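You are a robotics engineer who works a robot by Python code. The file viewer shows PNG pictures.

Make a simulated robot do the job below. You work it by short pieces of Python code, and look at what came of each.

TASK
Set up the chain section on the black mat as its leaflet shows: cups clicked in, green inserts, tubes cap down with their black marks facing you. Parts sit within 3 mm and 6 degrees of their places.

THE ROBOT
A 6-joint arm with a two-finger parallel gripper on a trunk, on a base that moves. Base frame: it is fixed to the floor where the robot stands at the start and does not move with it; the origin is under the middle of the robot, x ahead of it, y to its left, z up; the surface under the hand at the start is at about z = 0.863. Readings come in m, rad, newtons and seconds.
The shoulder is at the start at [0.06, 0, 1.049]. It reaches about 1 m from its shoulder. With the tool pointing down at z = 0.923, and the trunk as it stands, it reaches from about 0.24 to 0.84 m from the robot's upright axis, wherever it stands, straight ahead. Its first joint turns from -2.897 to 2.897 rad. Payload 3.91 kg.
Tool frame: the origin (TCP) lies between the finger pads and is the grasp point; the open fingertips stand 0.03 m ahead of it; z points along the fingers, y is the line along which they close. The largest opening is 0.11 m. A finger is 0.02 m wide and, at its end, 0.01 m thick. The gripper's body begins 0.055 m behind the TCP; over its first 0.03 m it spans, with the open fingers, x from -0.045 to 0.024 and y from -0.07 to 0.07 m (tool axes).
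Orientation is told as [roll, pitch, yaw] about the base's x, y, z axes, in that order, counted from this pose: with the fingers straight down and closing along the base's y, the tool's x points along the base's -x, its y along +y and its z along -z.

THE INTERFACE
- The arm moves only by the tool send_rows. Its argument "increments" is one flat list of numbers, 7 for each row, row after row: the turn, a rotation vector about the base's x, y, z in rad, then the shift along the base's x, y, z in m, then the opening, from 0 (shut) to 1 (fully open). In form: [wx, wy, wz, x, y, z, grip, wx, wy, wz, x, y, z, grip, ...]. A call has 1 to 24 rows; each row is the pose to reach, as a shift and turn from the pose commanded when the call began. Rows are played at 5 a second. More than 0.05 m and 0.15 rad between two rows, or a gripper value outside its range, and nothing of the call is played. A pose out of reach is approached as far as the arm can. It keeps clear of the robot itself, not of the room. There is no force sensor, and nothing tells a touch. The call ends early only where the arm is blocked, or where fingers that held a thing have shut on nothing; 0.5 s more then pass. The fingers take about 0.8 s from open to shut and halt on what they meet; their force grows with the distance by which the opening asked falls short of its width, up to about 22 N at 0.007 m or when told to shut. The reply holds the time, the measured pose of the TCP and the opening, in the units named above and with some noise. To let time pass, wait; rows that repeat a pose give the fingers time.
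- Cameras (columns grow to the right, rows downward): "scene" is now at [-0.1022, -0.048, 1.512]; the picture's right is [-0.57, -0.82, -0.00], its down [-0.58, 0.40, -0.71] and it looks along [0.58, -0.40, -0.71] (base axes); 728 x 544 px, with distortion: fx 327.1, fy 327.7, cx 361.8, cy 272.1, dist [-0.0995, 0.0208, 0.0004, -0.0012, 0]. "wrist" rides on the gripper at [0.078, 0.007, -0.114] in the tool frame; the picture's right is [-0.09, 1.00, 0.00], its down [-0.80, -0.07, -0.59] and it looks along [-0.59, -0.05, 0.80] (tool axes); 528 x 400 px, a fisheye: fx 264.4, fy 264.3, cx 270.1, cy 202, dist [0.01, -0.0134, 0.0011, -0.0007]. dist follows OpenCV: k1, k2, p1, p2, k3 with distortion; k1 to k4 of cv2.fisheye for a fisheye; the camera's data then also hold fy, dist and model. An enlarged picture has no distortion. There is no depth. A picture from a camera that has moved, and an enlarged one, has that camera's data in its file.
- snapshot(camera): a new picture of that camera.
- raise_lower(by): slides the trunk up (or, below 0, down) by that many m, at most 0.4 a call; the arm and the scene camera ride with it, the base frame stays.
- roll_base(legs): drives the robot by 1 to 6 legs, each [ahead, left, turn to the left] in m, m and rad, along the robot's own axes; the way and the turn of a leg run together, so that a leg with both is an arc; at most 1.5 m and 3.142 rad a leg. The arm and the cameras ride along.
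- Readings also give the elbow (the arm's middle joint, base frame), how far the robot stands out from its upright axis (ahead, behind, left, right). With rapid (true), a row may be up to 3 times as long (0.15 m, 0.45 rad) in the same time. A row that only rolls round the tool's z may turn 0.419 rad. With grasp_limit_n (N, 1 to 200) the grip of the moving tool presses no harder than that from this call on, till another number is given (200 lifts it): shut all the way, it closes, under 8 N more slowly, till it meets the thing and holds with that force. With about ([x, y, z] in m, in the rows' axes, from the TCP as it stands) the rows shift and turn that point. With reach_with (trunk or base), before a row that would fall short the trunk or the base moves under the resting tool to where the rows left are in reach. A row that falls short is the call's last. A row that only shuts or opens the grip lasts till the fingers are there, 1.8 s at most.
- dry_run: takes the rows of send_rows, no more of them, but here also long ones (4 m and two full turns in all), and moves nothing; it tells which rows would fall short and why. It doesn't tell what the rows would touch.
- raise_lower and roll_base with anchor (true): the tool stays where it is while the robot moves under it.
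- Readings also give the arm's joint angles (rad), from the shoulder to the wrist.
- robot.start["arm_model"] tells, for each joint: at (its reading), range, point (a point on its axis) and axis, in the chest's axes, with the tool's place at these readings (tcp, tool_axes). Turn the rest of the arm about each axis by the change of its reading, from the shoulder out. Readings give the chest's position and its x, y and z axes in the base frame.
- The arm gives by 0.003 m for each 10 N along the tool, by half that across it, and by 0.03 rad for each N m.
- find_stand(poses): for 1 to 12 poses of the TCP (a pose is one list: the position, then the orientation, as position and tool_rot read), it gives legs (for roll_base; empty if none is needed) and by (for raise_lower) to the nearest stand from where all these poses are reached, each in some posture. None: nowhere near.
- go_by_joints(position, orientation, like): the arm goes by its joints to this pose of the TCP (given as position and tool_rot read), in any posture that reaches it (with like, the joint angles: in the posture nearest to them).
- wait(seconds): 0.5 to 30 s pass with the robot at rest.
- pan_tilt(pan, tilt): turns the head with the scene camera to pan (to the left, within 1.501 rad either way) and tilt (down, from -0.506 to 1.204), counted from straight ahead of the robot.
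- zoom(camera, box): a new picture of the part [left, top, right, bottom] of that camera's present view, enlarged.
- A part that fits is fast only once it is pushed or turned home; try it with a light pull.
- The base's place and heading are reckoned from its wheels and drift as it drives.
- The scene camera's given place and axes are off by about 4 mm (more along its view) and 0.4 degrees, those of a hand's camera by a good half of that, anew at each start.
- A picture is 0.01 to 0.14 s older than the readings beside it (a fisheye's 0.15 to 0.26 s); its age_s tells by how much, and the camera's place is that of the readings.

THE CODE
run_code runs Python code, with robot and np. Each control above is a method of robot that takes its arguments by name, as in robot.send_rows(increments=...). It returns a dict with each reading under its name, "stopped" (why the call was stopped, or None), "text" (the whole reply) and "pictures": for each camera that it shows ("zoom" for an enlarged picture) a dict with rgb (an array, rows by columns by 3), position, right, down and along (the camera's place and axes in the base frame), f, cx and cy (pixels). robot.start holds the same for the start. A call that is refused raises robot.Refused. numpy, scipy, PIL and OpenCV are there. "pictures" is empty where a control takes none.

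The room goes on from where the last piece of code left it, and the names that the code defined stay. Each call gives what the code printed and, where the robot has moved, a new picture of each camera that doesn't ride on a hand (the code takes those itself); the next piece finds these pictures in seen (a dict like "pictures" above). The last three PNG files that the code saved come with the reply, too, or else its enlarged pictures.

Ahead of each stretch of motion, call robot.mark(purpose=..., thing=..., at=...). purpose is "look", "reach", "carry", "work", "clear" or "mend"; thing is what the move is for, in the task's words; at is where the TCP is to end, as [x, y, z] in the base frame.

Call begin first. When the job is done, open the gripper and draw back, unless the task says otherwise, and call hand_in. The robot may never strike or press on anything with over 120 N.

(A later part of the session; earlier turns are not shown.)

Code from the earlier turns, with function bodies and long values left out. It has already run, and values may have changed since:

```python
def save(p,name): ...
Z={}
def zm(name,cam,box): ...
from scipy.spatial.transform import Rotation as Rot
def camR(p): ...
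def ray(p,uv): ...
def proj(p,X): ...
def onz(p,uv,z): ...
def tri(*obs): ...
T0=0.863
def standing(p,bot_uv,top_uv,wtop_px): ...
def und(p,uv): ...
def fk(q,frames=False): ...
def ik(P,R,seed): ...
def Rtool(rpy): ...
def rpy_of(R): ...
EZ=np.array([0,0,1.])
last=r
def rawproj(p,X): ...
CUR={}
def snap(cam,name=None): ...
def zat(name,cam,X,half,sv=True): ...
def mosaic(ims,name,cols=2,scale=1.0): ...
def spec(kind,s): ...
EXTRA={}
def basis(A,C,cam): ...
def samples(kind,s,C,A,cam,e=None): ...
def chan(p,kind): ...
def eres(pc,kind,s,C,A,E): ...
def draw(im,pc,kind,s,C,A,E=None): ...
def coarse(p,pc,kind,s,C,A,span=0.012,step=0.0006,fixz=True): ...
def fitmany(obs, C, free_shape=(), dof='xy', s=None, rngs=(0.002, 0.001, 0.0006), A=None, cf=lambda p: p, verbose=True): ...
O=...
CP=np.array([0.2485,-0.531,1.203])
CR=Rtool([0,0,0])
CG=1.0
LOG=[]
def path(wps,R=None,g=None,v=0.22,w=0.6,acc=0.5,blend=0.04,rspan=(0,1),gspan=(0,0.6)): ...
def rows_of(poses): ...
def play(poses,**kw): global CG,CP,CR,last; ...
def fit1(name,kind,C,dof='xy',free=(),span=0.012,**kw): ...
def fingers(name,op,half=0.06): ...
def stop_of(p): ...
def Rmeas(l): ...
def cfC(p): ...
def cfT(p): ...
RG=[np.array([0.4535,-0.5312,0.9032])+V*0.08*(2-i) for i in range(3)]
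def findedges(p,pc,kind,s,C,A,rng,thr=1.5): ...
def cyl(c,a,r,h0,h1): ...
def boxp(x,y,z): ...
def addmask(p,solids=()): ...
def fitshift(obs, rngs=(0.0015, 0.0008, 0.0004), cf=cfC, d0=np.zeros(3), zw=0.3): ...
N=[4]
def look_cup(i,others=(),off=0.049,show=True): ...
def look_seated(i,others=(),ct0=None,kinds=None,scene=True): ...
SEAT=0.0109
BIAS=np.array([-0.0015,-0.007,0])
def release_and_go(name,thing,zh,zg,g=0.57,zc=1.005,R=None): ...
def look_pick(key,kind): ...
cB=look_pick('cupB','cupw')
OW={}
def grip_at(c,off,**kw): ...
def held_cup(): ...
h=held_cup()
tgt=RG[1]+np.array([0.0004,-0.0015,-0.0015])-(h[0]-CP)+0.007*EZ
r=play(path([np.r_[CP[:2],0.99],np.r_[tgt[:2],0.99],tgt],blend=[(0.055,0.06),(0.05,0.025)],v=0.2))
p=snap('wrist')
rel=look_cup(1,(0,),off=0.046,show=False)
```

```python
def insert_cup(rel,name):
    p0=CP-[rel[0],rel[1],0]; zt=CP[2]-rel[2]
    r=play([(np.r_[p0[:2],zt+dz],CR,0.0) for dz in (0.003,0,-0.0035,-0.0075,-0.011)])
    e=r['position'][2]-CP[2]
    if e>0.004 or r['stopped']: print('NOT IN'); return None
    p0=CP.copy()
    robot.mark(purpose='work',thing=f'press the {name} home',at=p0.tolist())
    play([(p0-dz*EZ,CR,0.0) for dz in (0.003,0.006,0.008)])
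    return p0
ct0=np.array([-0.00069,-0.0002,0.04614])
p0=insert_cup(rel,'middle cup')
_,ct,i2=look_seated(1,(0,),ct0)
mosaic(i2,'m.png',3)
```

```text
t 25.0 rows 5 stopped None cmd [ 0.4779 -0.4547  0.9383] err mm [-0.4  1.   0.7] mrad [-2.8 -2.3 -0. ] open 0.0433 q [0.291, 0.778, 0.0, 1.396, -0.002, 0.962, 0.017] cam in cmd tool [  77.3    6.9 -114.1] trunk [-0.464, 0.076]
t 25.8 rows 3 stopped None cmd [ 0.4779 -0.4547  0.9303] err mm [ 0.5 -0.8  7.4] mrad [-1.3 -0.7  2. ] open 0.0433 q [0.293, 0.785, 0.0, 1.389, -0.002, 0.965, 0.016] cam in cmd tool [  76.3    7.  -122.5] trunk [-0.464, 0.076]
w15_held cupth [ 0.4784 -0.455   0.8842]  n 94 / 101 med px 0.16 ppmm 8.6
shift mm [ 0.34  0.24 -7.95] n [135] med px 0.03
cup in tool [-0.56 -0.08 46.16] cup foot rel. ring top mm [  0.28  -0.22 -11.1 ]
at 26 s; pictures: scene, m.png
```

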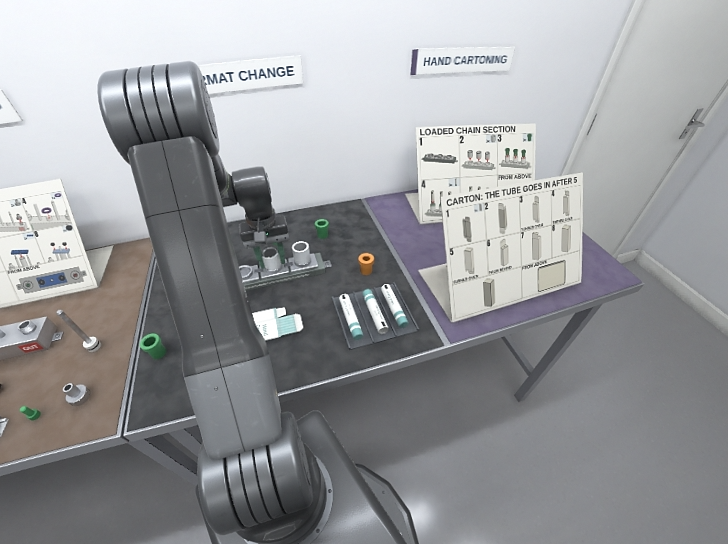

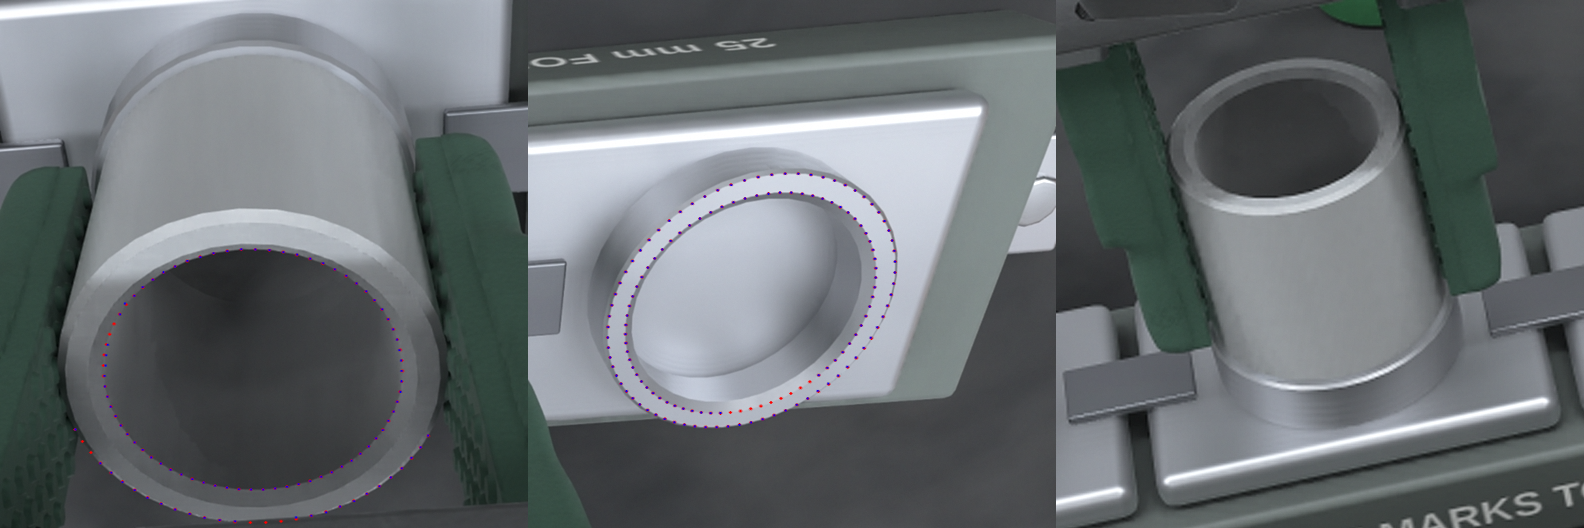

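```python
robot.mark(purpose='work',thing='light pull on the middle cup',at=(p0+0.003*EZ).tolist())
r=play([(p0+dz*EZ,CR,0.0) for dz in (-0.003,0.0015,0.003)])
rel,ct,i3=look_seated(1,(0,),ct0)
mosaic(i3,'p.png',3,0.7)
assert rel[2]<-0.0105
O['cupA']=OW['cupA']-BIAS
r=release_and_go('middle cup',('cupA','cup (left one)'),0.965,0.912)
cA=look_pick('cupA','cupw')
```

```text
t 26.5 rows 3 stopped None cmd [ 0.4779 -0.4547  0.9413] err mm [ 0.5 -0.8 -3.6] mrad [-0.7  1.3  2. ] open 0.0433 q [0.293, 0.78, 0.0, 1.395, -0.002, 0.965, 0.016] cam in cmd tool [  76.1    6.9 -111.5] trunk [-0.464, 0.076]
w16_held cupth [ 0.4785 -0.455   0.8951]  n 98 / 101 med px 0.20 ppmm 8.1
shift mm [0.34 0.3  2.86] n [135] med px 0.02
cup in tool [-0.66 -0.09 46.2 ] cup foot rel. ring top mm [  0.31  -0.29 -10.95]
t 27.3 rows 1 stopped None cmd [ 0.4779 -0.4547  0.9413] err mm [ 0.2  0.3 -0.6] mrad [1.3 0.7 2. ] open 0.0623 q [0.293, 0.777, 0.0, 1.393, -0.002, 0.97, 0.016] cam in cmd tool [  77.6    7.8 -114.4] trunk [-0.464, 0.076]
t 29.7 rows 10 stopped None cmd [ 0.6699 -0.3349  0.965 ] err mm [-0.3  2.6  1.2] mrad [-0.7  1.3  0. ] open 0.0623 q [0.045, 1.054, 0.0, 0.752, -0.002, 1.335, 0.264] cam in cmd tool [  80.     9.2 -115.9] trunk [-0.464, 0.076]
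w17_cupA cupw [ 0.6718 -0.3354  0.857 ]  n 154 / 154 med px 0.16 ppmm 6.4
offset from hand mm [   1.9   -0.5 -108. ]
at 30 s; pictures: scene, p.png, m.png
```

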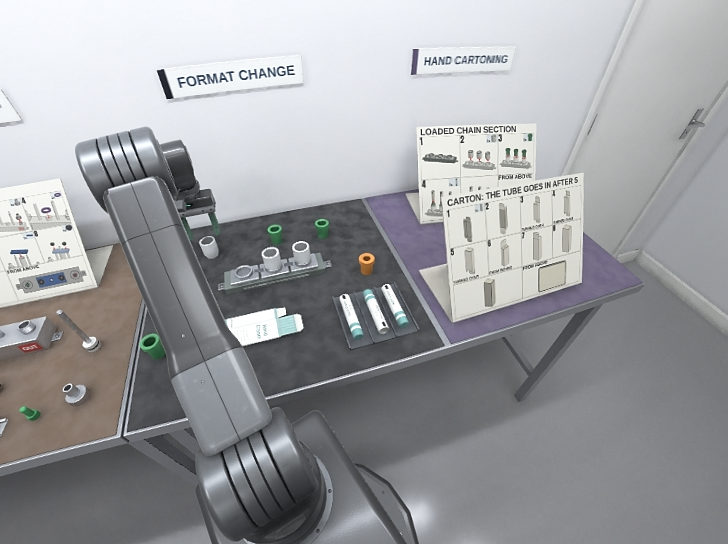

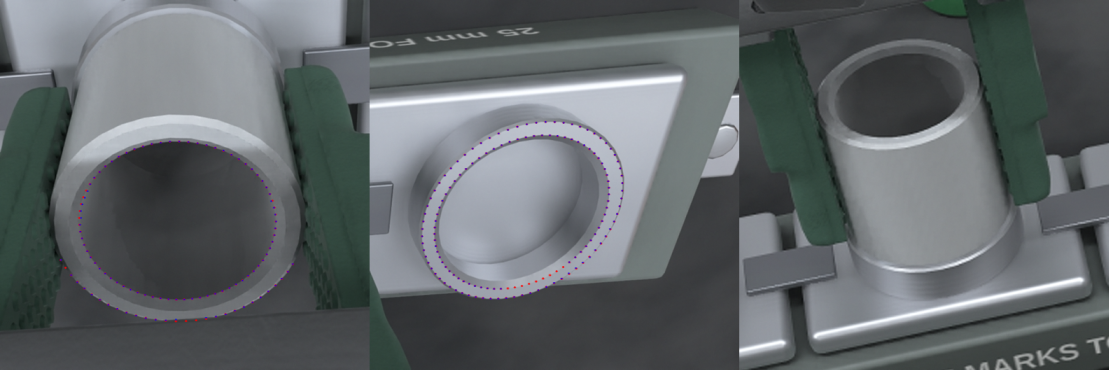

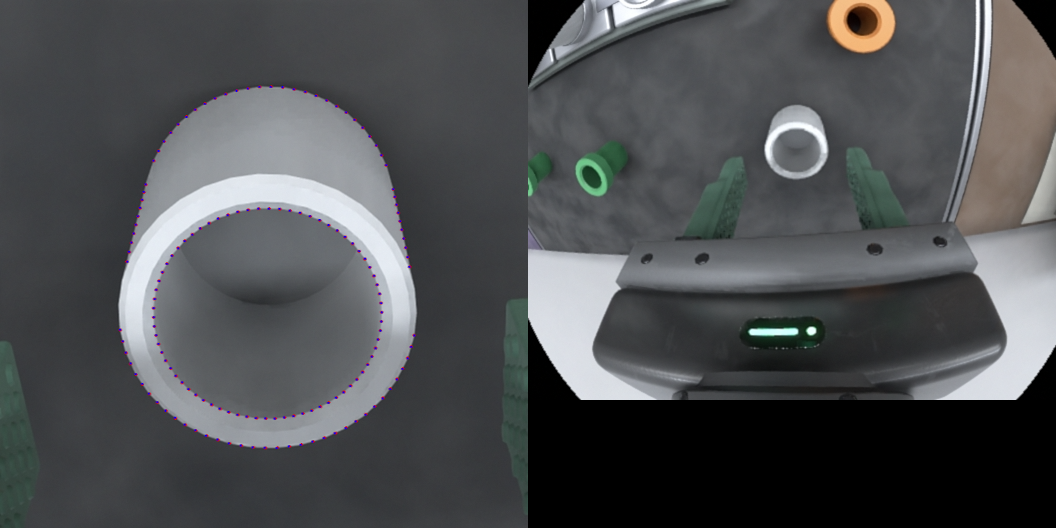

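```python
def path(wps,R=None,g=None,v=0.22,w=0.6,blend=0.04,rspan=(0,1),gspan=(0,0.6),soft=True):
    P=[CP]+[np.array(p,float) for p in wps]; pts=[P[0]]
    for i in range(1,len(P)-1):
        a=P[i-1]-P[i];b=P[i+1]-P[i];la=np.linalg.norm(a);lb=np.linalg.norm(b)
        bl=blend if np.isscalar(blend) else blend[i-1]
        ba,bb=(bl,bl) if np.isscalar(bl) else bl
        A_=P[i]+a/la*min(ba,la*(1 if i==1 else .5));B_=P[i]+b/lb*min(bb,lb*(1 if i==len(P)-2 else .5))
        for t in np.linspace(0,1,20): pts.append((1-t)**2*A_+2*t*(1-t)*P[i]+t*t*B_)
    pts.append(P[-1]);pts=np.array(pts);s=np.r_[0,np.cumsum(np.linalg.norm(np.diff(pts,axis=0),axis=1)+1e-12)];L=s[-1]
    R=CR if R is None else R; rv=Rot.from_matrix(R@CR.T).as_rotvec(); g=CG if g is None else g
    Tc=max(L/v,np.linalg.norm(rv)/w/(rspan[1]-rspan[0])); ta=0.4; td=0.8 if soft else 0.4
    n=max(1,int(np.ceil((Tc+ta/2+td/2)/0.2-0.2)));T=n*0.2
    tt=np.linspace(0,T,n*20+1);x=np.minimum(1,(T-tt)/td);vv=np.minimum(1,tt/ta)*((0.5-0.5*np.cos(np.pi*x))**1.15 if soft else x)
    ss=np.r_[0,np.cumsum((vv[1:]+vv[:-1])/2)];ss/=ss[-1]
    out=[]
    for f in ss[20::20]:
        p=np.array([np.interp(f*L,s,pts[:,k]) for k in range(3)])
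        fr=np.clip((f-rspan[0])/(rspan[1]-rspan[0]),0,1);fg=np.clip((f-gspan[0])/(gspan[1]-gspan[0]),0,1)
        out.append((p,Rot.from_rotvec(rv*fr).as_matrix()@CR,CG+(g-CG)*fg))
    return out
def grip_at(c,off,**kw):
    tgt=c+off*EZ
    ps=path([tgt+[0,0,0.03],tgt],v=0.1,soft=False)+[(tgt,CR,0.0)]
    return play(ps,**kw)
r=grip_at(np.array([0.671,-0.3356,T0]),0.049); h=held_cup()
assert 0.041<r['opening']<0.045 and not r['stopped'] and np.linalg.norm(h[1][:2])<0.02
tgt=RG[0]+np.array([0.0005,0.0005,0])-(h[0]-CP)+0.006*EZ
robot.mark(purpose='carry',thing='cup into the left socket of the chain section',at=(tgt-0.017*EZ).tolist())
r=play(path([np.r_[CP[:2],0.99],np.r_[tgt[:2],0.99],tgt],blend=[(0.055,0.06),(0.05,0.025)],v=0.2))
rel=look_cup(0,())
# the seated cups as a second reference
EXTRA['cupt']=lambda s:[('top','c',s['cup_rt'],s['cup_H'],(100,260),-1),('inF','c',s['cup_ri'],s['cup_H']-s['cup_c'],(0,355),1)]
obs=[(Z[f'w{N[0]}_r0'],'rg',RG[0])]
for k in (1,2):
    p=zat(f'w{N[0]}_c{k}','wrist',RG[k]+0.04*EZ,0.036,False); addmask(p); obs.append((p,'cupt',RG[k]-SEAT*EZ))
d,ims=fitshift(obs,d0=look_cup.d); fitshift(obs[1:2],d0=look_cup.d); mosaic(ims,'p.png',3,0.7)
```

```text
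t 31.9 rows 6 stopped None cmd [ 0.671  -0.3356  0.912 ] err mm [-1.6  1.3  0.6] mrad [-1.3  2.5  0. ] open 0.0428 q [0.047, 1.119, 0.0, 0.777, 0.0, 1.248, 0.26] cam in cmd tool [  77.8    8.4 -115.8] trunk [-0.464, 0.076]
w18_held cuph [ 0.671  -0.3359  0.8609] [0.0037 0.004  1.    ] n 106 / 114 med px 0.19 ppmm 6.3
cup base rel TCP [ -0.05  -0.33 -51.06]
t 34.0 rows 9 stopped None cmd [ 0.5027 -0.3779  0.9603] err mm [-0.   0.1  0.3] mrad [-1.3  2.5  0. ] open 0.0428 q [0.143, 0.745, 0.0, 1.382, -0.002, 1.016, 0.164] cam in cmd tool [  76.8    7.4 -113.3] trunk [-0.464, 0.076]
w19_held cuph [ 0.5026 -0.3783  0.9091] [0.0046 0.0048 1.    ] n 114 / 114 med px 0.22 ppmm 6.1
shift mm [ 0.92  0.   -1.42] n [55] med px 0.02
cup in tool [-0.22 -0.28 51.14] cup foot rel. ring top mm [-0.43  0.46  7.34]
shift mm [ 0.76  0.08 -0.88] n [56, 105, 95] med px 0.41
shift mm [ 1.01 -0.44 -1.6 ] n [105] med px 0.01
at 34 s; pictures: scene, m.png, p.png
```

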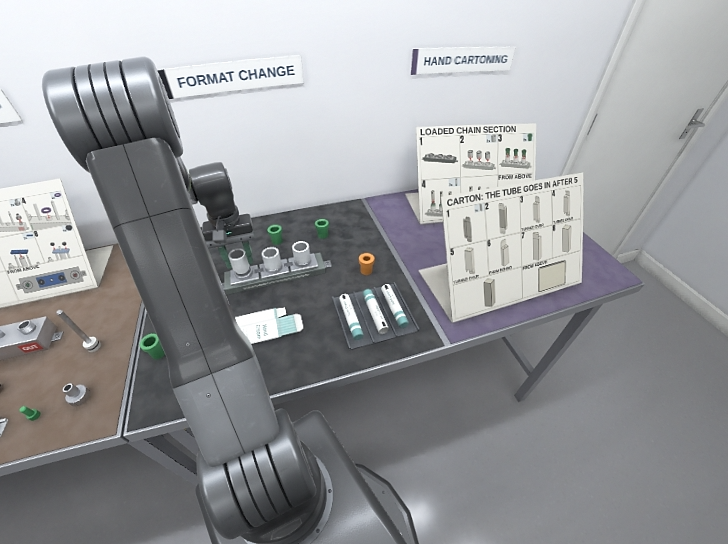

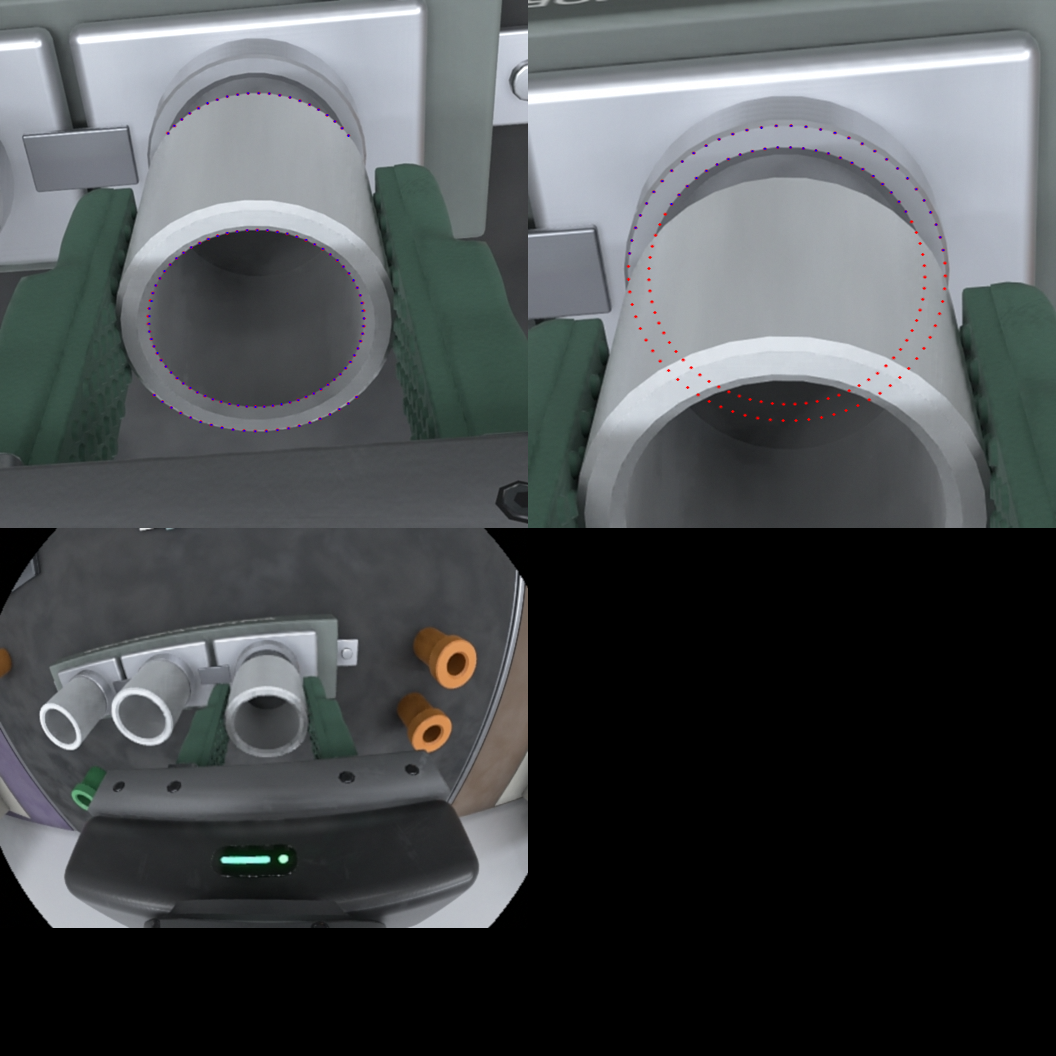

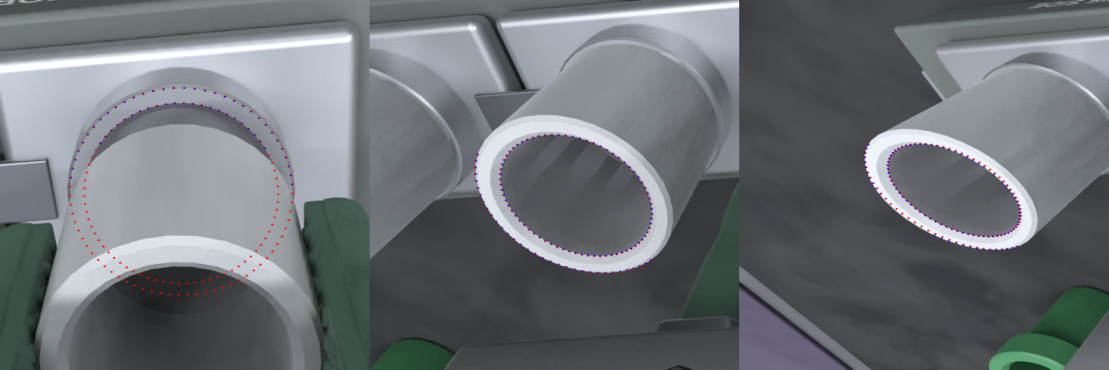

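```python
ct0=np.array([-0.00022,-0.00028,0.05114])
p0=insert_cup(np.array([-0.0004,0.0005,0.0071]),'left cup')
relp,ct,i2=look_seated(0,(1,),ct0,kinds={1:'cupt'})
assert relp[2]<-0.0095
robot.mark(purpose='work',thing='light pull on the left cup',at=(p0+0.003*EZ).tolist())
r=play([(p0+dz*EZ,CR,0.0) for dz in (-0.003,0.0015,0.0032)])
rel,ct,i3=look_seated(0,(1,),ct0,kinds={1:'cupt'})
mosaic(i2+i3,'m.png',3,0.8)
```

```text
t 35.4 rows 5 stopped None cmd [ 0.5031 -0.3784  0.9422] err mm [-0.5  0.5  0.3] mrad [-0.3 -1.  -0. ] open 0.0428 q [0.143, 0.77, 0.0, 1.396, -0.002, 0.974, 0.164] cam in cmd tool [  78.3    8.2 -115.3] trunk [-0.464, 0.076]
t 36.2 rows 3 stopped None cmd [ 0.5031 -0.3784  0.9342] err mm [-0.5  0.5  8.3] mrad [-0.3 -1.  -0. ] open 0.0428 q [0.143, 0.777, 0.0, 1.391, -0.002, 0.976, 0.164] cam in cmd tool [  78.3    8.2 -123.3] trunk [-0.464, 0.076]
w20_held cupth [ 0.5032 -0.3786  0.8832]  n 97 / 101 med px 0.23 ppmm 8.5
shift mm [ 0.93 -0.18 -8.98] n [95] med px 0.15
cup in tool [-0.13 -0.09 50.97] cup foot rel. ring top mm [  0.12   0.37 -11.03]
t 36.9 rows 3 stopped None cmd [ 0.5031 -0.3784  0.9454] err mm [-0.4  0.5 -2.9] mrad [-1.6  1.6  0. ] open 0.0428 q [0.143, 0.771, 0.0, 1.395, -0.002, 0.976, 0.166] cam in cmd tool [  78.1    8.2 -112.2] trunk [-0.464, 0.076]
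w21_held cupth [ 0.5032 -0.3786  0.8944]  n 98 / 101 med px 0.21 ppmm 7.9
shift mm [ 0.9  -0.17  2.31] n [95] med px 0.17
cup in tool [-0.22 -0.03 50.98] cup foot rel. ring top mm [  0.17   0.36 -11.14]
at 37 s; pictures: scene, m.png
```

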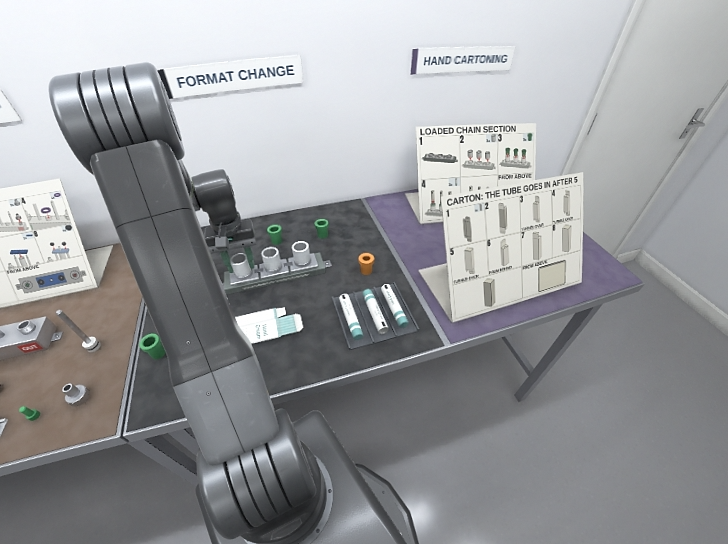

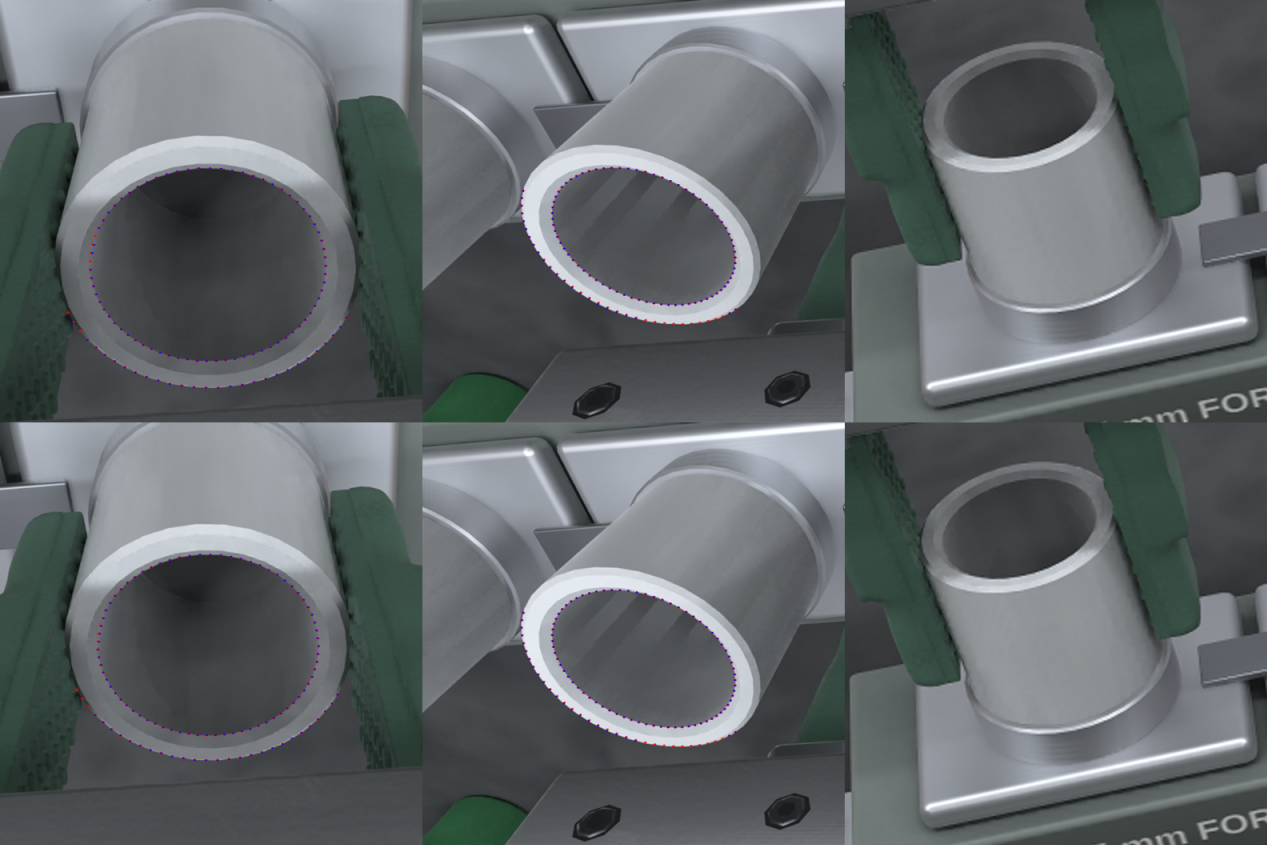

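```python
r=release_and_go('left cup',('g0','green insert (left one)'),0.963,0.9335)
c=look_pick('g0','insw')
```

```text
t 37.8 rows 1 stopped None cmd [ 0.5031 -0.3784  0.9454] err mm [-0.7  3.1 -0.5] mrad [-0.   3.2  1. ] open 0.0629 q [0.141, 0.768, 0.0, 1.395, -0.002, 0.981, 0.166] cam in cmd tool [  78.6    8.4 -114.6] trunk [-0.464, 0.076]
t 41.0 rows 11 stopped None cmd [ 0.4019 -0.122   0.963 ] err mm [ 0.2  2.  -0.2] mrad [-0.3  2.2 -1. ] open 0.0629 q [-0.421, 0.564, 0.0, 1.712, 0.0, 0.867, 0.73] cam in cmd tool [  78.4    9.3 -113.5] trunk [-0.464, 0.076]
w22_g0 insw [ 0.4048 -0.1237  0.8619]  n 159 / 159 med px 0.13 ppmm 6.3
offset from hand mm [   2.9   -1.6 -101.1]
at 41 s; pictures: scene, m.png
```

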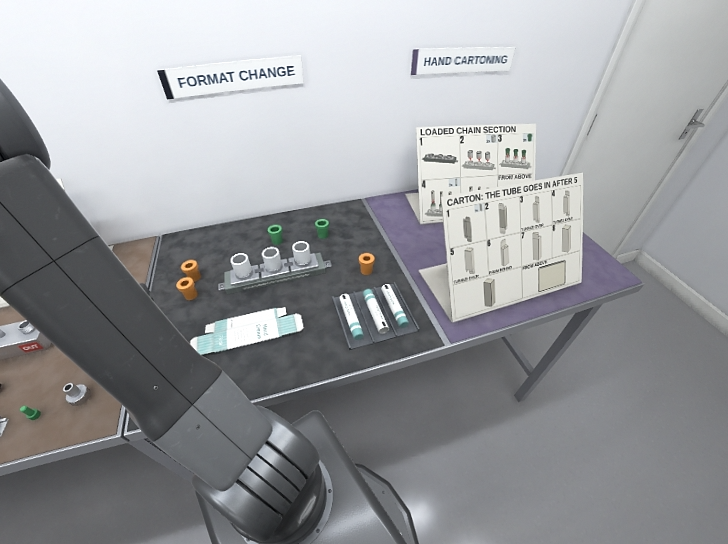

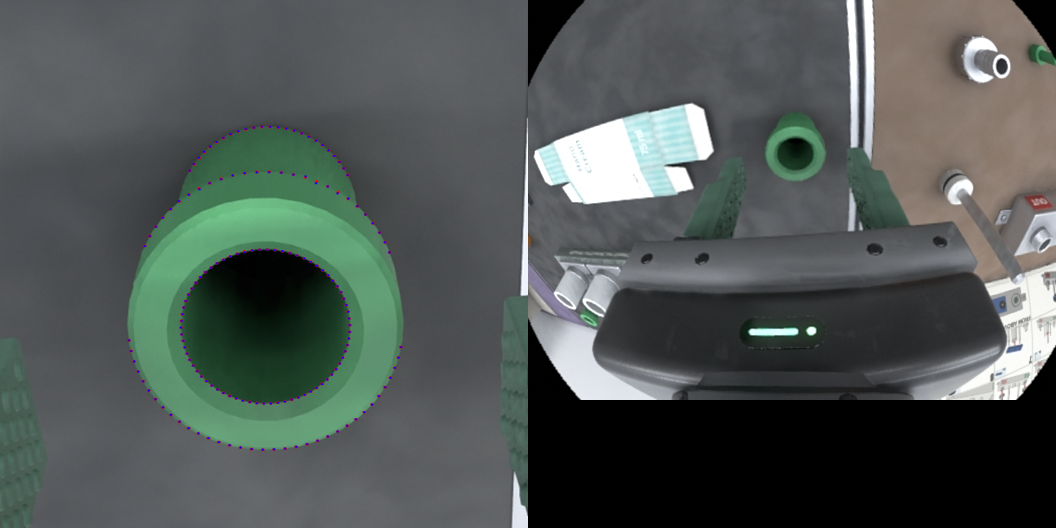

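```python
snap('scene'); zat('s22_sec','scene',RG[1]+[0,0.006,0.01],0.115,False); zat('s22_tubes','scene',[0.215,-0.59,0.875],0.095,False)
for k in range(3): zat(f's22_c{k}','scene',RG[k]+[0,0.006,0.02],0.05,False)
for k in ('g1','g2'): zat(f's22_{k}','scene',O[k]+[0,0,0.025],0.05,False)
EXTRA['insh']=lambda s:[('top','c',s['ins_rt'],s['ins_H'],(125,235),-1),('sh','c',s['ins_rb'],s['ins_hf'],(-55,55),-1),('foot','c',s['ins_rf'],0.001,(-55,55),-1),('inF','c',s['ins_ri'],s['ins_H']-s['ins_c'],(0,355),1)]
def held_ins(off=0.070):
    N[0]+=1;n=f'w{N[0]}_held'; zat(n,'wrist',CP+[0,0,-0.032],0.04,False)
    h=fit1(n,'insh',CP-off*EZ,dof='xyz',cf=cfC,span=0.003,verbose=False); h=fit1(n,'insh',h[0],dof='all',cf=cfC,span=0,rngs=(0.0008,0.0004))
    print('insert base rel TCP',((h[0]-CP)*1000).round(2)); return h
def grip_ins(c):
    tgt=c+0.070*EZ
    return play(path([tgt+[0,0,0.018],tgt],v=0.08,soft=False)+[(tgt,CR,0.0)])
r=grip_ins(c); h=held_ins(); mosaic([h[3],Z['s22_sec']['rgb']],'m.png')
```

```text
t 42.9 rows 5 stopped None cmd [ 0.4048 -0.1237  0.9319] err mm [-0.6  0.5  0.5] mrad [ 4.4  0.7 -0. ] open 0.0405 q [-0.41, 0.627, 0.0, 1.728, 0.007, 0.785, 0.714] cam in cmd tool [  75.7    7.1 -114.1] trunk [-0.464, 0.076]
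w23_held insh [ 0.4048 -0.1234  0.8621] [-0.0029 -0.005   1.    ] n 141 / 141 med px 0.04 ppmm 6.3
insert base rel TCP [ -0.01   0.29 -69.87]
at 43 s; pictures: scene, m.png
```

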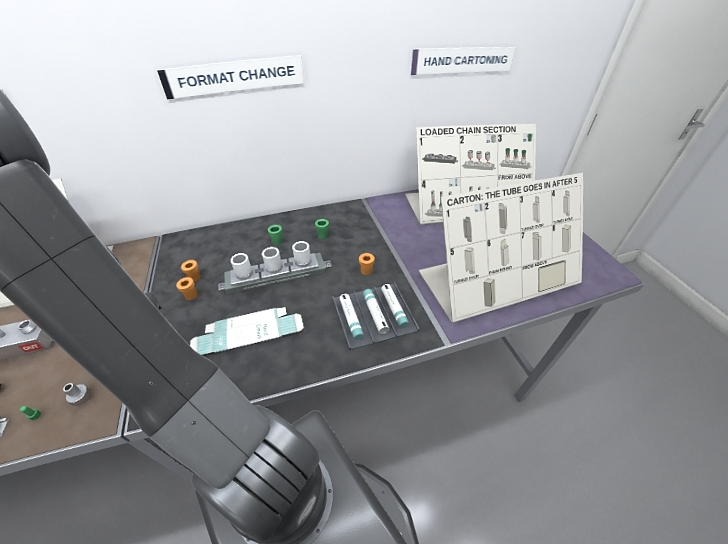

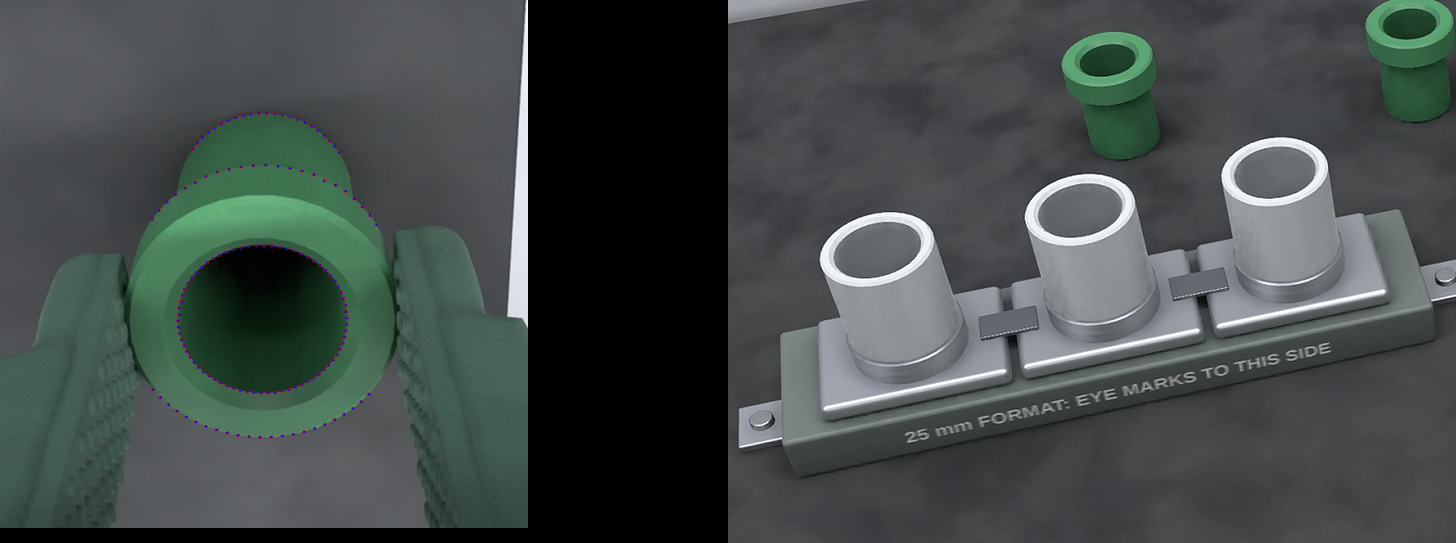

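```python
CUPTOP=0.0547
EXTRA['cupf']=lambda s:[('top','c',s['cup_rt'],s['cup_H'],(90,270),-1),('inF','c',s['cup_ri'],s['cup_H']-s['cup_c'],(0,355),1),('sil','l',s['cup_rb'],(0.025,0.05),None,0)]
def look_ins(i,others={},off=0.070):
    h=held_ins(off); n=f'w{N[0]}'
    Rm=Rmeas(LOG[-1]); ct=Rm.T@(h[0]-CP); at=Rm.T@h[1]
    obs=[]
    for k,kd in [(i,'cupt')]+list(others.items()):
        p=zat(n+f'_r{k}','wrist',RG[k]+0.042*EZ,0.036,False); addmask(p,[cyl(ct,at,0.0213,0.038,0.05),cyl(ct,at,0.0167,0,0.04)])
        obs.append((p,kd,RG[k]-SEAT*EZ+(0 if kd=='cupt' else INSZ)*EZ))
    d,ims=fitshift(obs,d0=np.array([0.0006,-0.0003,-0.001]),rngs=(0.0025,0.0015,0.0008,0.0004))
    fitshift(obs[:1],d0=d,rngs=(0.0008,0.0004))
    d1,_=fitshift(obs[:1],d0=d,rngs=(0.0006,0.0004),zw=np.array([0.3,0.3,30]))
    rel=h[0]-(RG[i]+d1+(CUPTOP-SEAT)*EZ); print('insert in tool',(ct*1000).round(2),'foot rel. cup top mm',(rel*1000).round(2))
    mosaic([h[3]]+ims+[CUR['wrist']['rgb']],'m.png',3,0.9)
    return rel,h
INSZ=CUPTOP-0.0375
def carry_ins(i,h,name):
    tgt=RG[i]+np.array([0.0006,-0.0002,-0.0005])+(CUPTOP-SEAT+0.008)*EZ-(h[0]-CP)
    robot.mark(purpose='carry',thing=f'green insert into the {name} cup',at=(tgt-0.046*EZ).tolist())
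    return play(path([np.r_[CP[:2],1.05],np.r_[tgt[:2],1.058],tgt],blend=[(0.085,0.07),(0.05,0.025)],v=0.2))
r=carry_ins(0,h,'left')
rel,h=look_ins(0,{1:'cupt',2:'cupt'})
```

```text
t 46.4 rows 13 stopped None cmd [ 0.5028 -0.3793  1.0244] err mm [-0.6  1.9 -0.1] mrad [ 4.4  0.7 -0. ] open 0.0405 q [0.147, 0.66, 0.0, 1.321, 0.005, 1.159, 0.159] cam in cmd tool [  77.2    7.7 -113.5] trunk [-0.464, 0.076]
w24_held insh [ 0.5028 -0.3791  0.9544] [-0.003  -0.0039  1.    ] n 141 / 141 med px 0.07 ppmm 6.3
insert base rel TCP [  0.02   0.2  -69.98]
shift mm [-0.43 -0.55  1.  ] n [31, 105, 105] med px 0.49
shift mm [ 0.15 -0.81 -0.83] n [31] med px 0.24
shift mm [-0.34 -0.56  0.99] n [31] med px 0.25
insert in tool [-0.08 -0.13 69.98] foot rel. cup top mm [0.98 0.27 6.39]
at 46 s; pictures: scene, m.png
```

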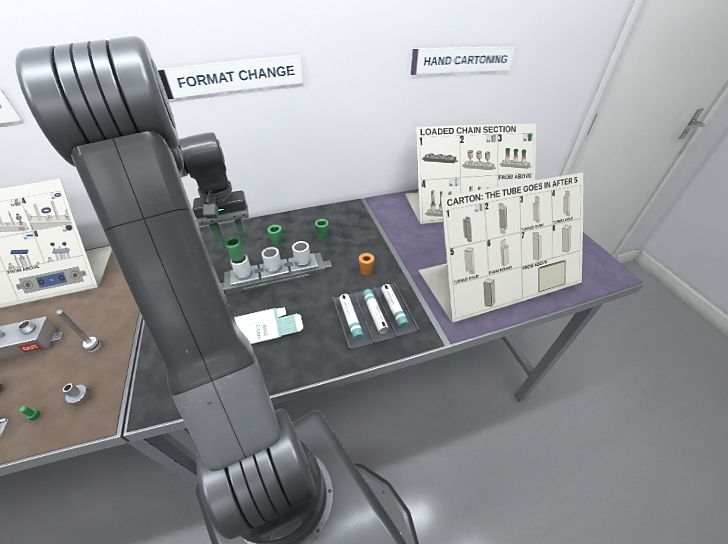

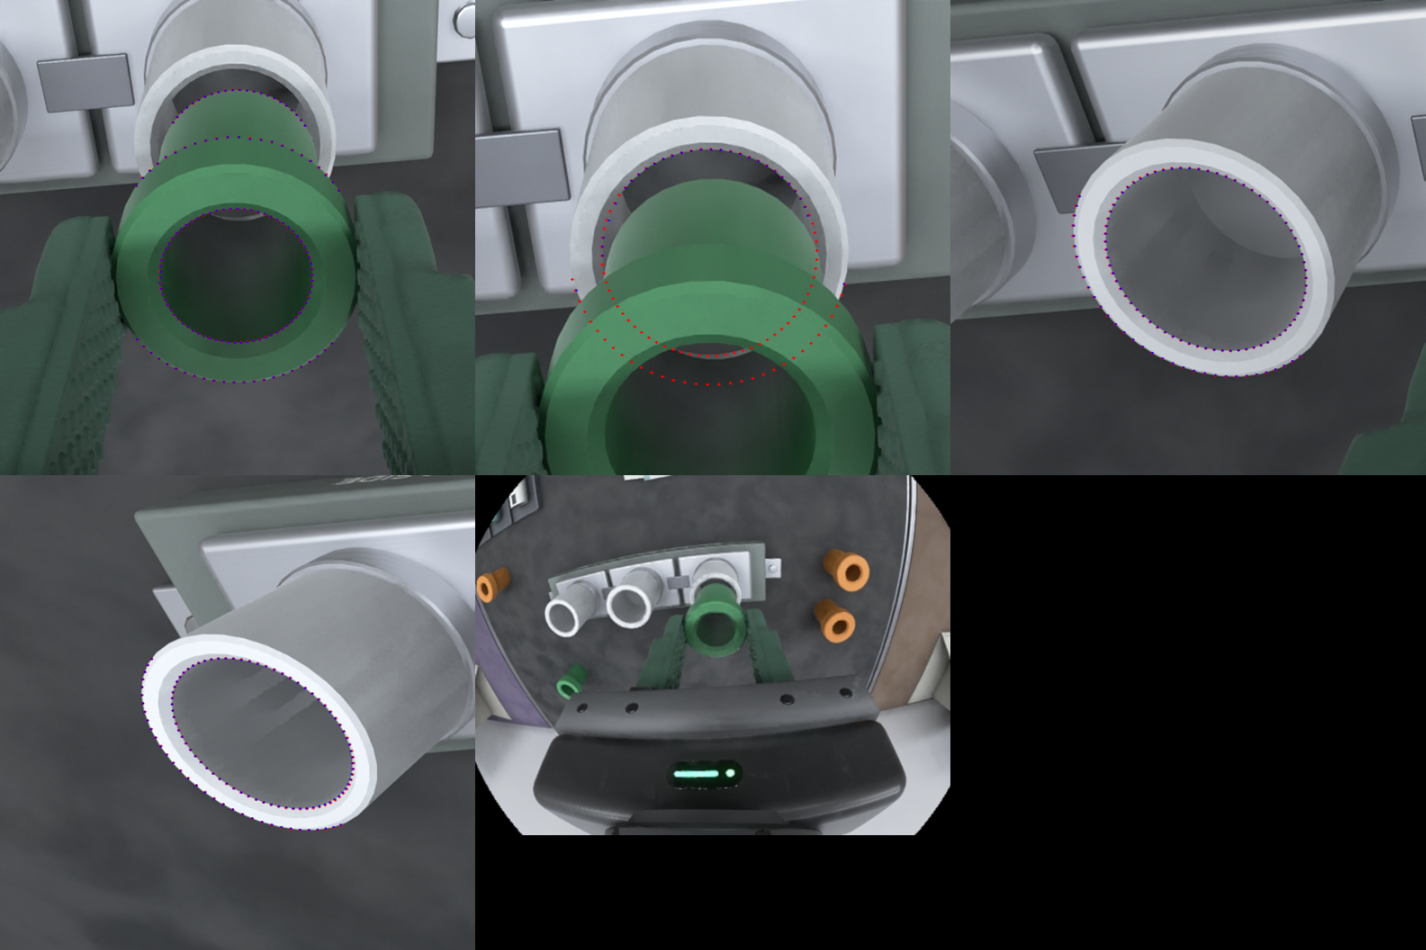

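```python
def insert_ins(rel):
    p0=CP-[rel[0],rel[1],0]; zt=CP[2]-rel[2]
    r=play([(np.r_[p0[:2],zt+dz],CR,0.0) for dz in (0.003,-0.001,-0.006,-0.012)])
    if r['position'][2]-CP[2]>0.004 or r['stopped']: print('NOT IN'); return False
    r=play([(np.r_[p0[:2],zt+dz],CR,0.0) for dz in (-0.021,-0.030,-0.036,-0.040,-0.0415)])
    return True
EXTRA['insth']=lambda s:[('top','c',s['ins_rt'],s['ins_H'],(125,235),-1),('sh','c',s['ins_rb'],s['ins_hf'],(-55,55),-1),('inF','c',s['ins_ri'],s['ins_H']-s['ins_c'],(0,355),1)]
EXTRA['inst']=lambda s:[('top','c',s['ins_rt'],s['ins_H'],(95,265),-1),('sh','c',s['ins_rb'],s['ins_hf'],(-70,70),-1),('inF','c',s['ins_ri'],s['ins_H']-s['ins_c'],(0,355),1)]
def check_ins(i,others):
    N[0]+=1;n=f'w{N[0]}'; zat(n+'_held','wrist',CP+[0,0,-0.028],0.04,False)
    h=fit1(n+'_held','insth',CP-0.07*EZ,dof='xyz',cf=cfC,span=0.003); print('rel TCP',((h[0]-CP)*1000).round(2))
    obs=[]
    for k,kd in others.items():
        p=zat(n+f'_r{k}','wrist',RG[k]+0.045*EZ,0.036,False); addmask(p); obs.append((p,kd,RG[k]-SEAT*EZ+(0 if kd=='cupt' else INSZ)*EZ))
    d,ims=fitshift(obs,d0=np.array([0.0003,-0.0005,CP[2]-last['position'][2]]),rngs=(0.0025,0.0015,0.0008,0.0004))
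    rel=h[0]-(RG[i]+d+(CUPTOP-SEAT)*EZ); print('foot rel. cup top mm',(rel*1000).round(2))
    snap('scene'); s=zat(n+'_s','scene',RG[i]+[0,0.006,0.04],0.05,False)
    mosaic([h[3],ims[0],s['rgb'][:528,100:628]],'p.png',3); return rel
ok=insert_ins(np.array([0.00075,0.0004,0.007]))
if ok: rel=check_ins(0,{1:'cupt'})
```

```text
t 47.6 rows 4 stopped None cmd [ 0.502  -0.3797  1.0054] err mm [ 0.2  1.5 -1.5] mrad [ 2.5  1.3 -0. ] open 0.0405 q [0.147, 0.682, 0.0, 1.344, 0.003, 1.114, 0.159] cam in cmd tool [  77.2    9.3 -113.9] trunk [-0.464, 0.076]
t 48.7 rows 5 stopped None cmd [ 0.502  -0.3797  0.9759] err mm [1.4 2.2 3.1] mrad [ 2.9 -0.9  2. ] open 0.0405 q [0.145, 0.721, 0.0, 1.367, 0.002, 1.054, 0.161] cam in cmd tool [  76.     7.4 -118.3] trunk [-0.464, 0.076]
w25_held insth [ 0.5022 -0.3797  0.9057]  n 117 / 118 med px 0.36 ppmm 6.4
rel TCP [  0.13  -0.08 -70.14]
shift mm [ 0.   -1.74 -3.59] n [105] med px 0.04
foot rel. cup top mm [ -0.01   0.77 -37.69]
at 49 s; pictures: scene, p.png
```

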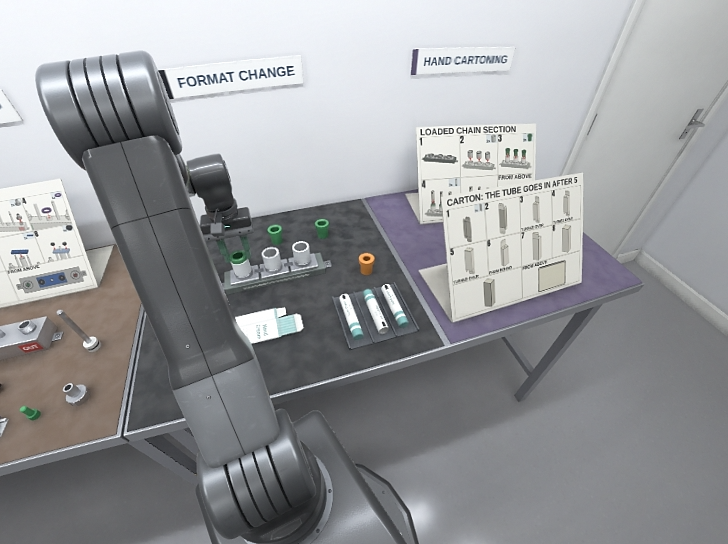

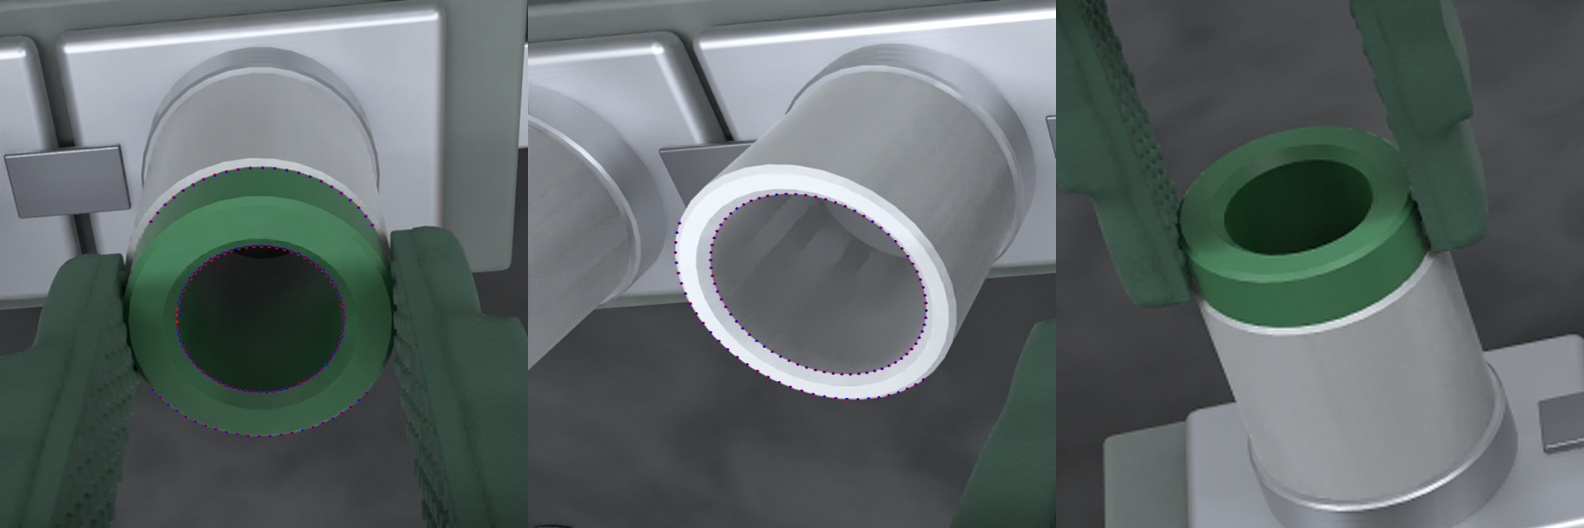

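```python
INSZ=CUPTOP-0.0377
O['g1']=OW['g1']-BIAS; O['g2']=np.array([0.5545,-0.6535,T0])-BIAS
r=release_and_go('left green insert',('g1','green insert (middle one)'),0.963,0.933,zc=1.015)
c=look_pick('g1','insw')
assert np.linalg.norm((c-CP)[:2])<0.006 and abs(c[2]-T0)<0.004
c[2]=np.clip(c[2],0.8615,0.864)
r=grip_ins(c); h=held_ins()
assert 0.039<r['opening']<0.043 and not r['stopped'] and np.linalg.norm(h[1][:2])<0.02
r=carry_ins(1,h,'middle')
rel,h=look_ins(1,{0:'inst',2:'cupt'})
```

```text
t 49.9 rows 1 stopped None cmd [ 0.502  -0.3797  0.9759] err mm [-0.4  2.6 -1. ] mrad [1.3 0.7 2. ] open 0.0625 q [0.145, 0.723, 0.0, 1.374, 0.0, 1.045, 0.162] cam in cmd tool [  78.4    9.  -114.1] trunk [-0.464, 0.076]
t 52.2 rows 9 stopped None cmd [ 0.6116 -0.523   0.963 ] err mm [-0.3  2.2 -2. ] mrad [1.3 0.7 2. ] open 0.0625 q [0.332, 1.054, 0.0, 0.766, 0.0, 1.321, -0.024] cam in cmd tool [  77.1    8.  -113.4] trunk [-0.464, 0.076]
w26_g1 insw [ 0.6129 -0.5211  0.8634]  n 159 / 159 med px 0.17 ppmm 6.4
offset from hand mm [  1.3   1.9 -99.6]
t 54.3 rows 5 stopped None cmd [ 0.6129 -0.5211  0.9334] err mm [ 0.2  0.7 -1.2] mrad [2.8 5.4 3. ] open 0.0409 q [0.33, 1.091, 0.0, 0.778, 0.002, 1.278, -0.024] cam in cmd tool [  76.8    6.5 -112.9] trunk [-0.464, 0.076]
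w27_held insh [ 0.6119 -0.5209  0.8632] [0.0028 0.0003 1.    ] n 141 / 141 med px 0.07 ppmm 6.3
insert base rel TCP [ -1.04   0.18 -70.19]
t 56.8 rows 10 stopped None cmd [ 0.4795 -0.4554  1.0247] err mm [ 0.2  0.5 -1.1] mrad [2.2 3.5 3. ] open 0.0409 q [0.291, 0.667, 0.0, 1.309, 0.002, 1.169, 0.014] cam in cmd tool [  77.3    8.4 -114. ] trunk [-0.464, 0.076]
w28_held insh [ 0.4785 -0.4552  0.9547] [0.0017 0.0015 1.    ] n 140 / 141 med px 0.19 ppmm 6.3
insert base rel TCP [ -1.01   0.17 -70.01]
shift mm [ 0.23 -1.2   0.94] n [31, 136, 105] med px 0.93
shift mm [ 0.72 -1.46 -0.43] n [30] med px 0.14
shift mm [ 0.36 -1.24  0.94] n [29] med px 0.24
insert in tool [ 0.7  -0.24 70.02] foot rel. cup top mm [0.27 1.03 6.74]
at 57 s; pictures: scene, m.png
```

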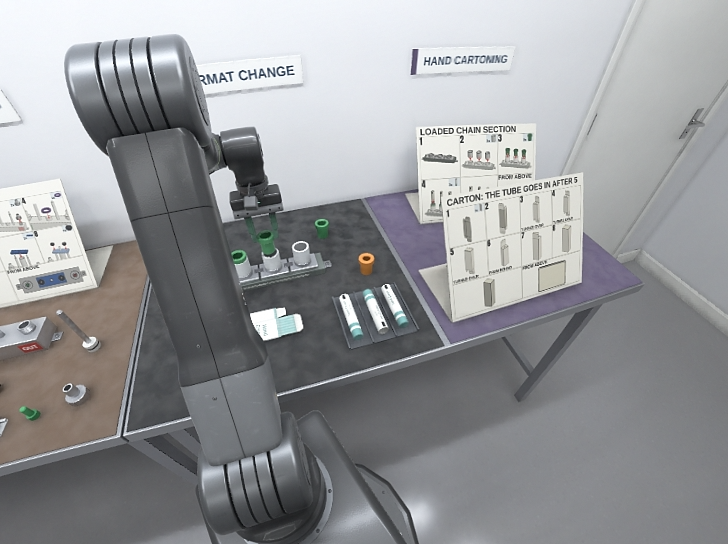

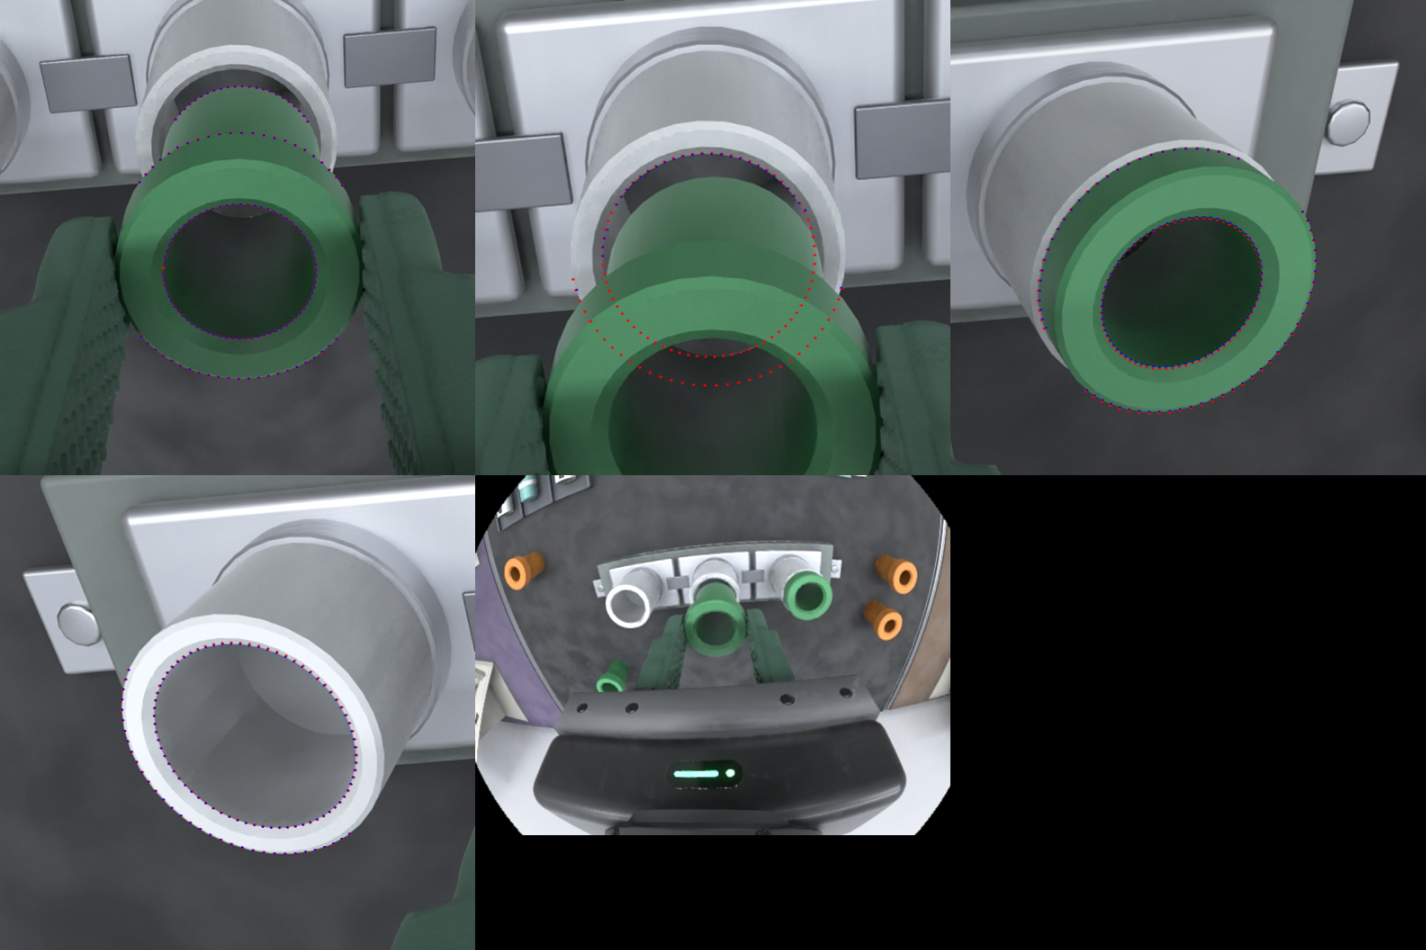

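```python
ok=insert_ins(np.array([0.0001,0.0011,0.0071]))
if ok: rel=check_ins(1,{0:'inst',2:'cupt'})
```

```text
t 58.0 rows 4 stopped None cmd [ 0.4794 -0.4565  1.0056] err mm [0.2 1.9 1.2] mrad [2.2 3.5 3. ] open 0.0409 q [0.293, 0.689, 0.0, 1.33, 0.002, 1.124, 0.012] cam in cmd tool [  76.2    8.8 -114.9] trunk [-0.464, 0.076]
t 59.2 rows 5 stopped None cmd [ 0.4794 -0.4565  0.9761] err mm [0.1 1.1 3.1] mrad [3.2 0.  2. ] open 0.0409 q [0.295, 0.726, 0.0, 1.354, 0.0, 1.063, 0.01] cam in cmd tool [  77.9    7.9 -118.7] trunk [-0.464, 0.076]
w29_held insth [ 0.4788 -0.4563  0.9056]  n 118 / 118 med px 0.30 ppmm 6.5
rel TCP [ -0.6    0.13 -70.44]
shift mm [ 0.13 -0.59 -2.88] n [136, 105] med px 0.49
foot rel. cup top mm [  0.81  -0.76 -38.47]
at 59 s; pictures: scene, p.png
```

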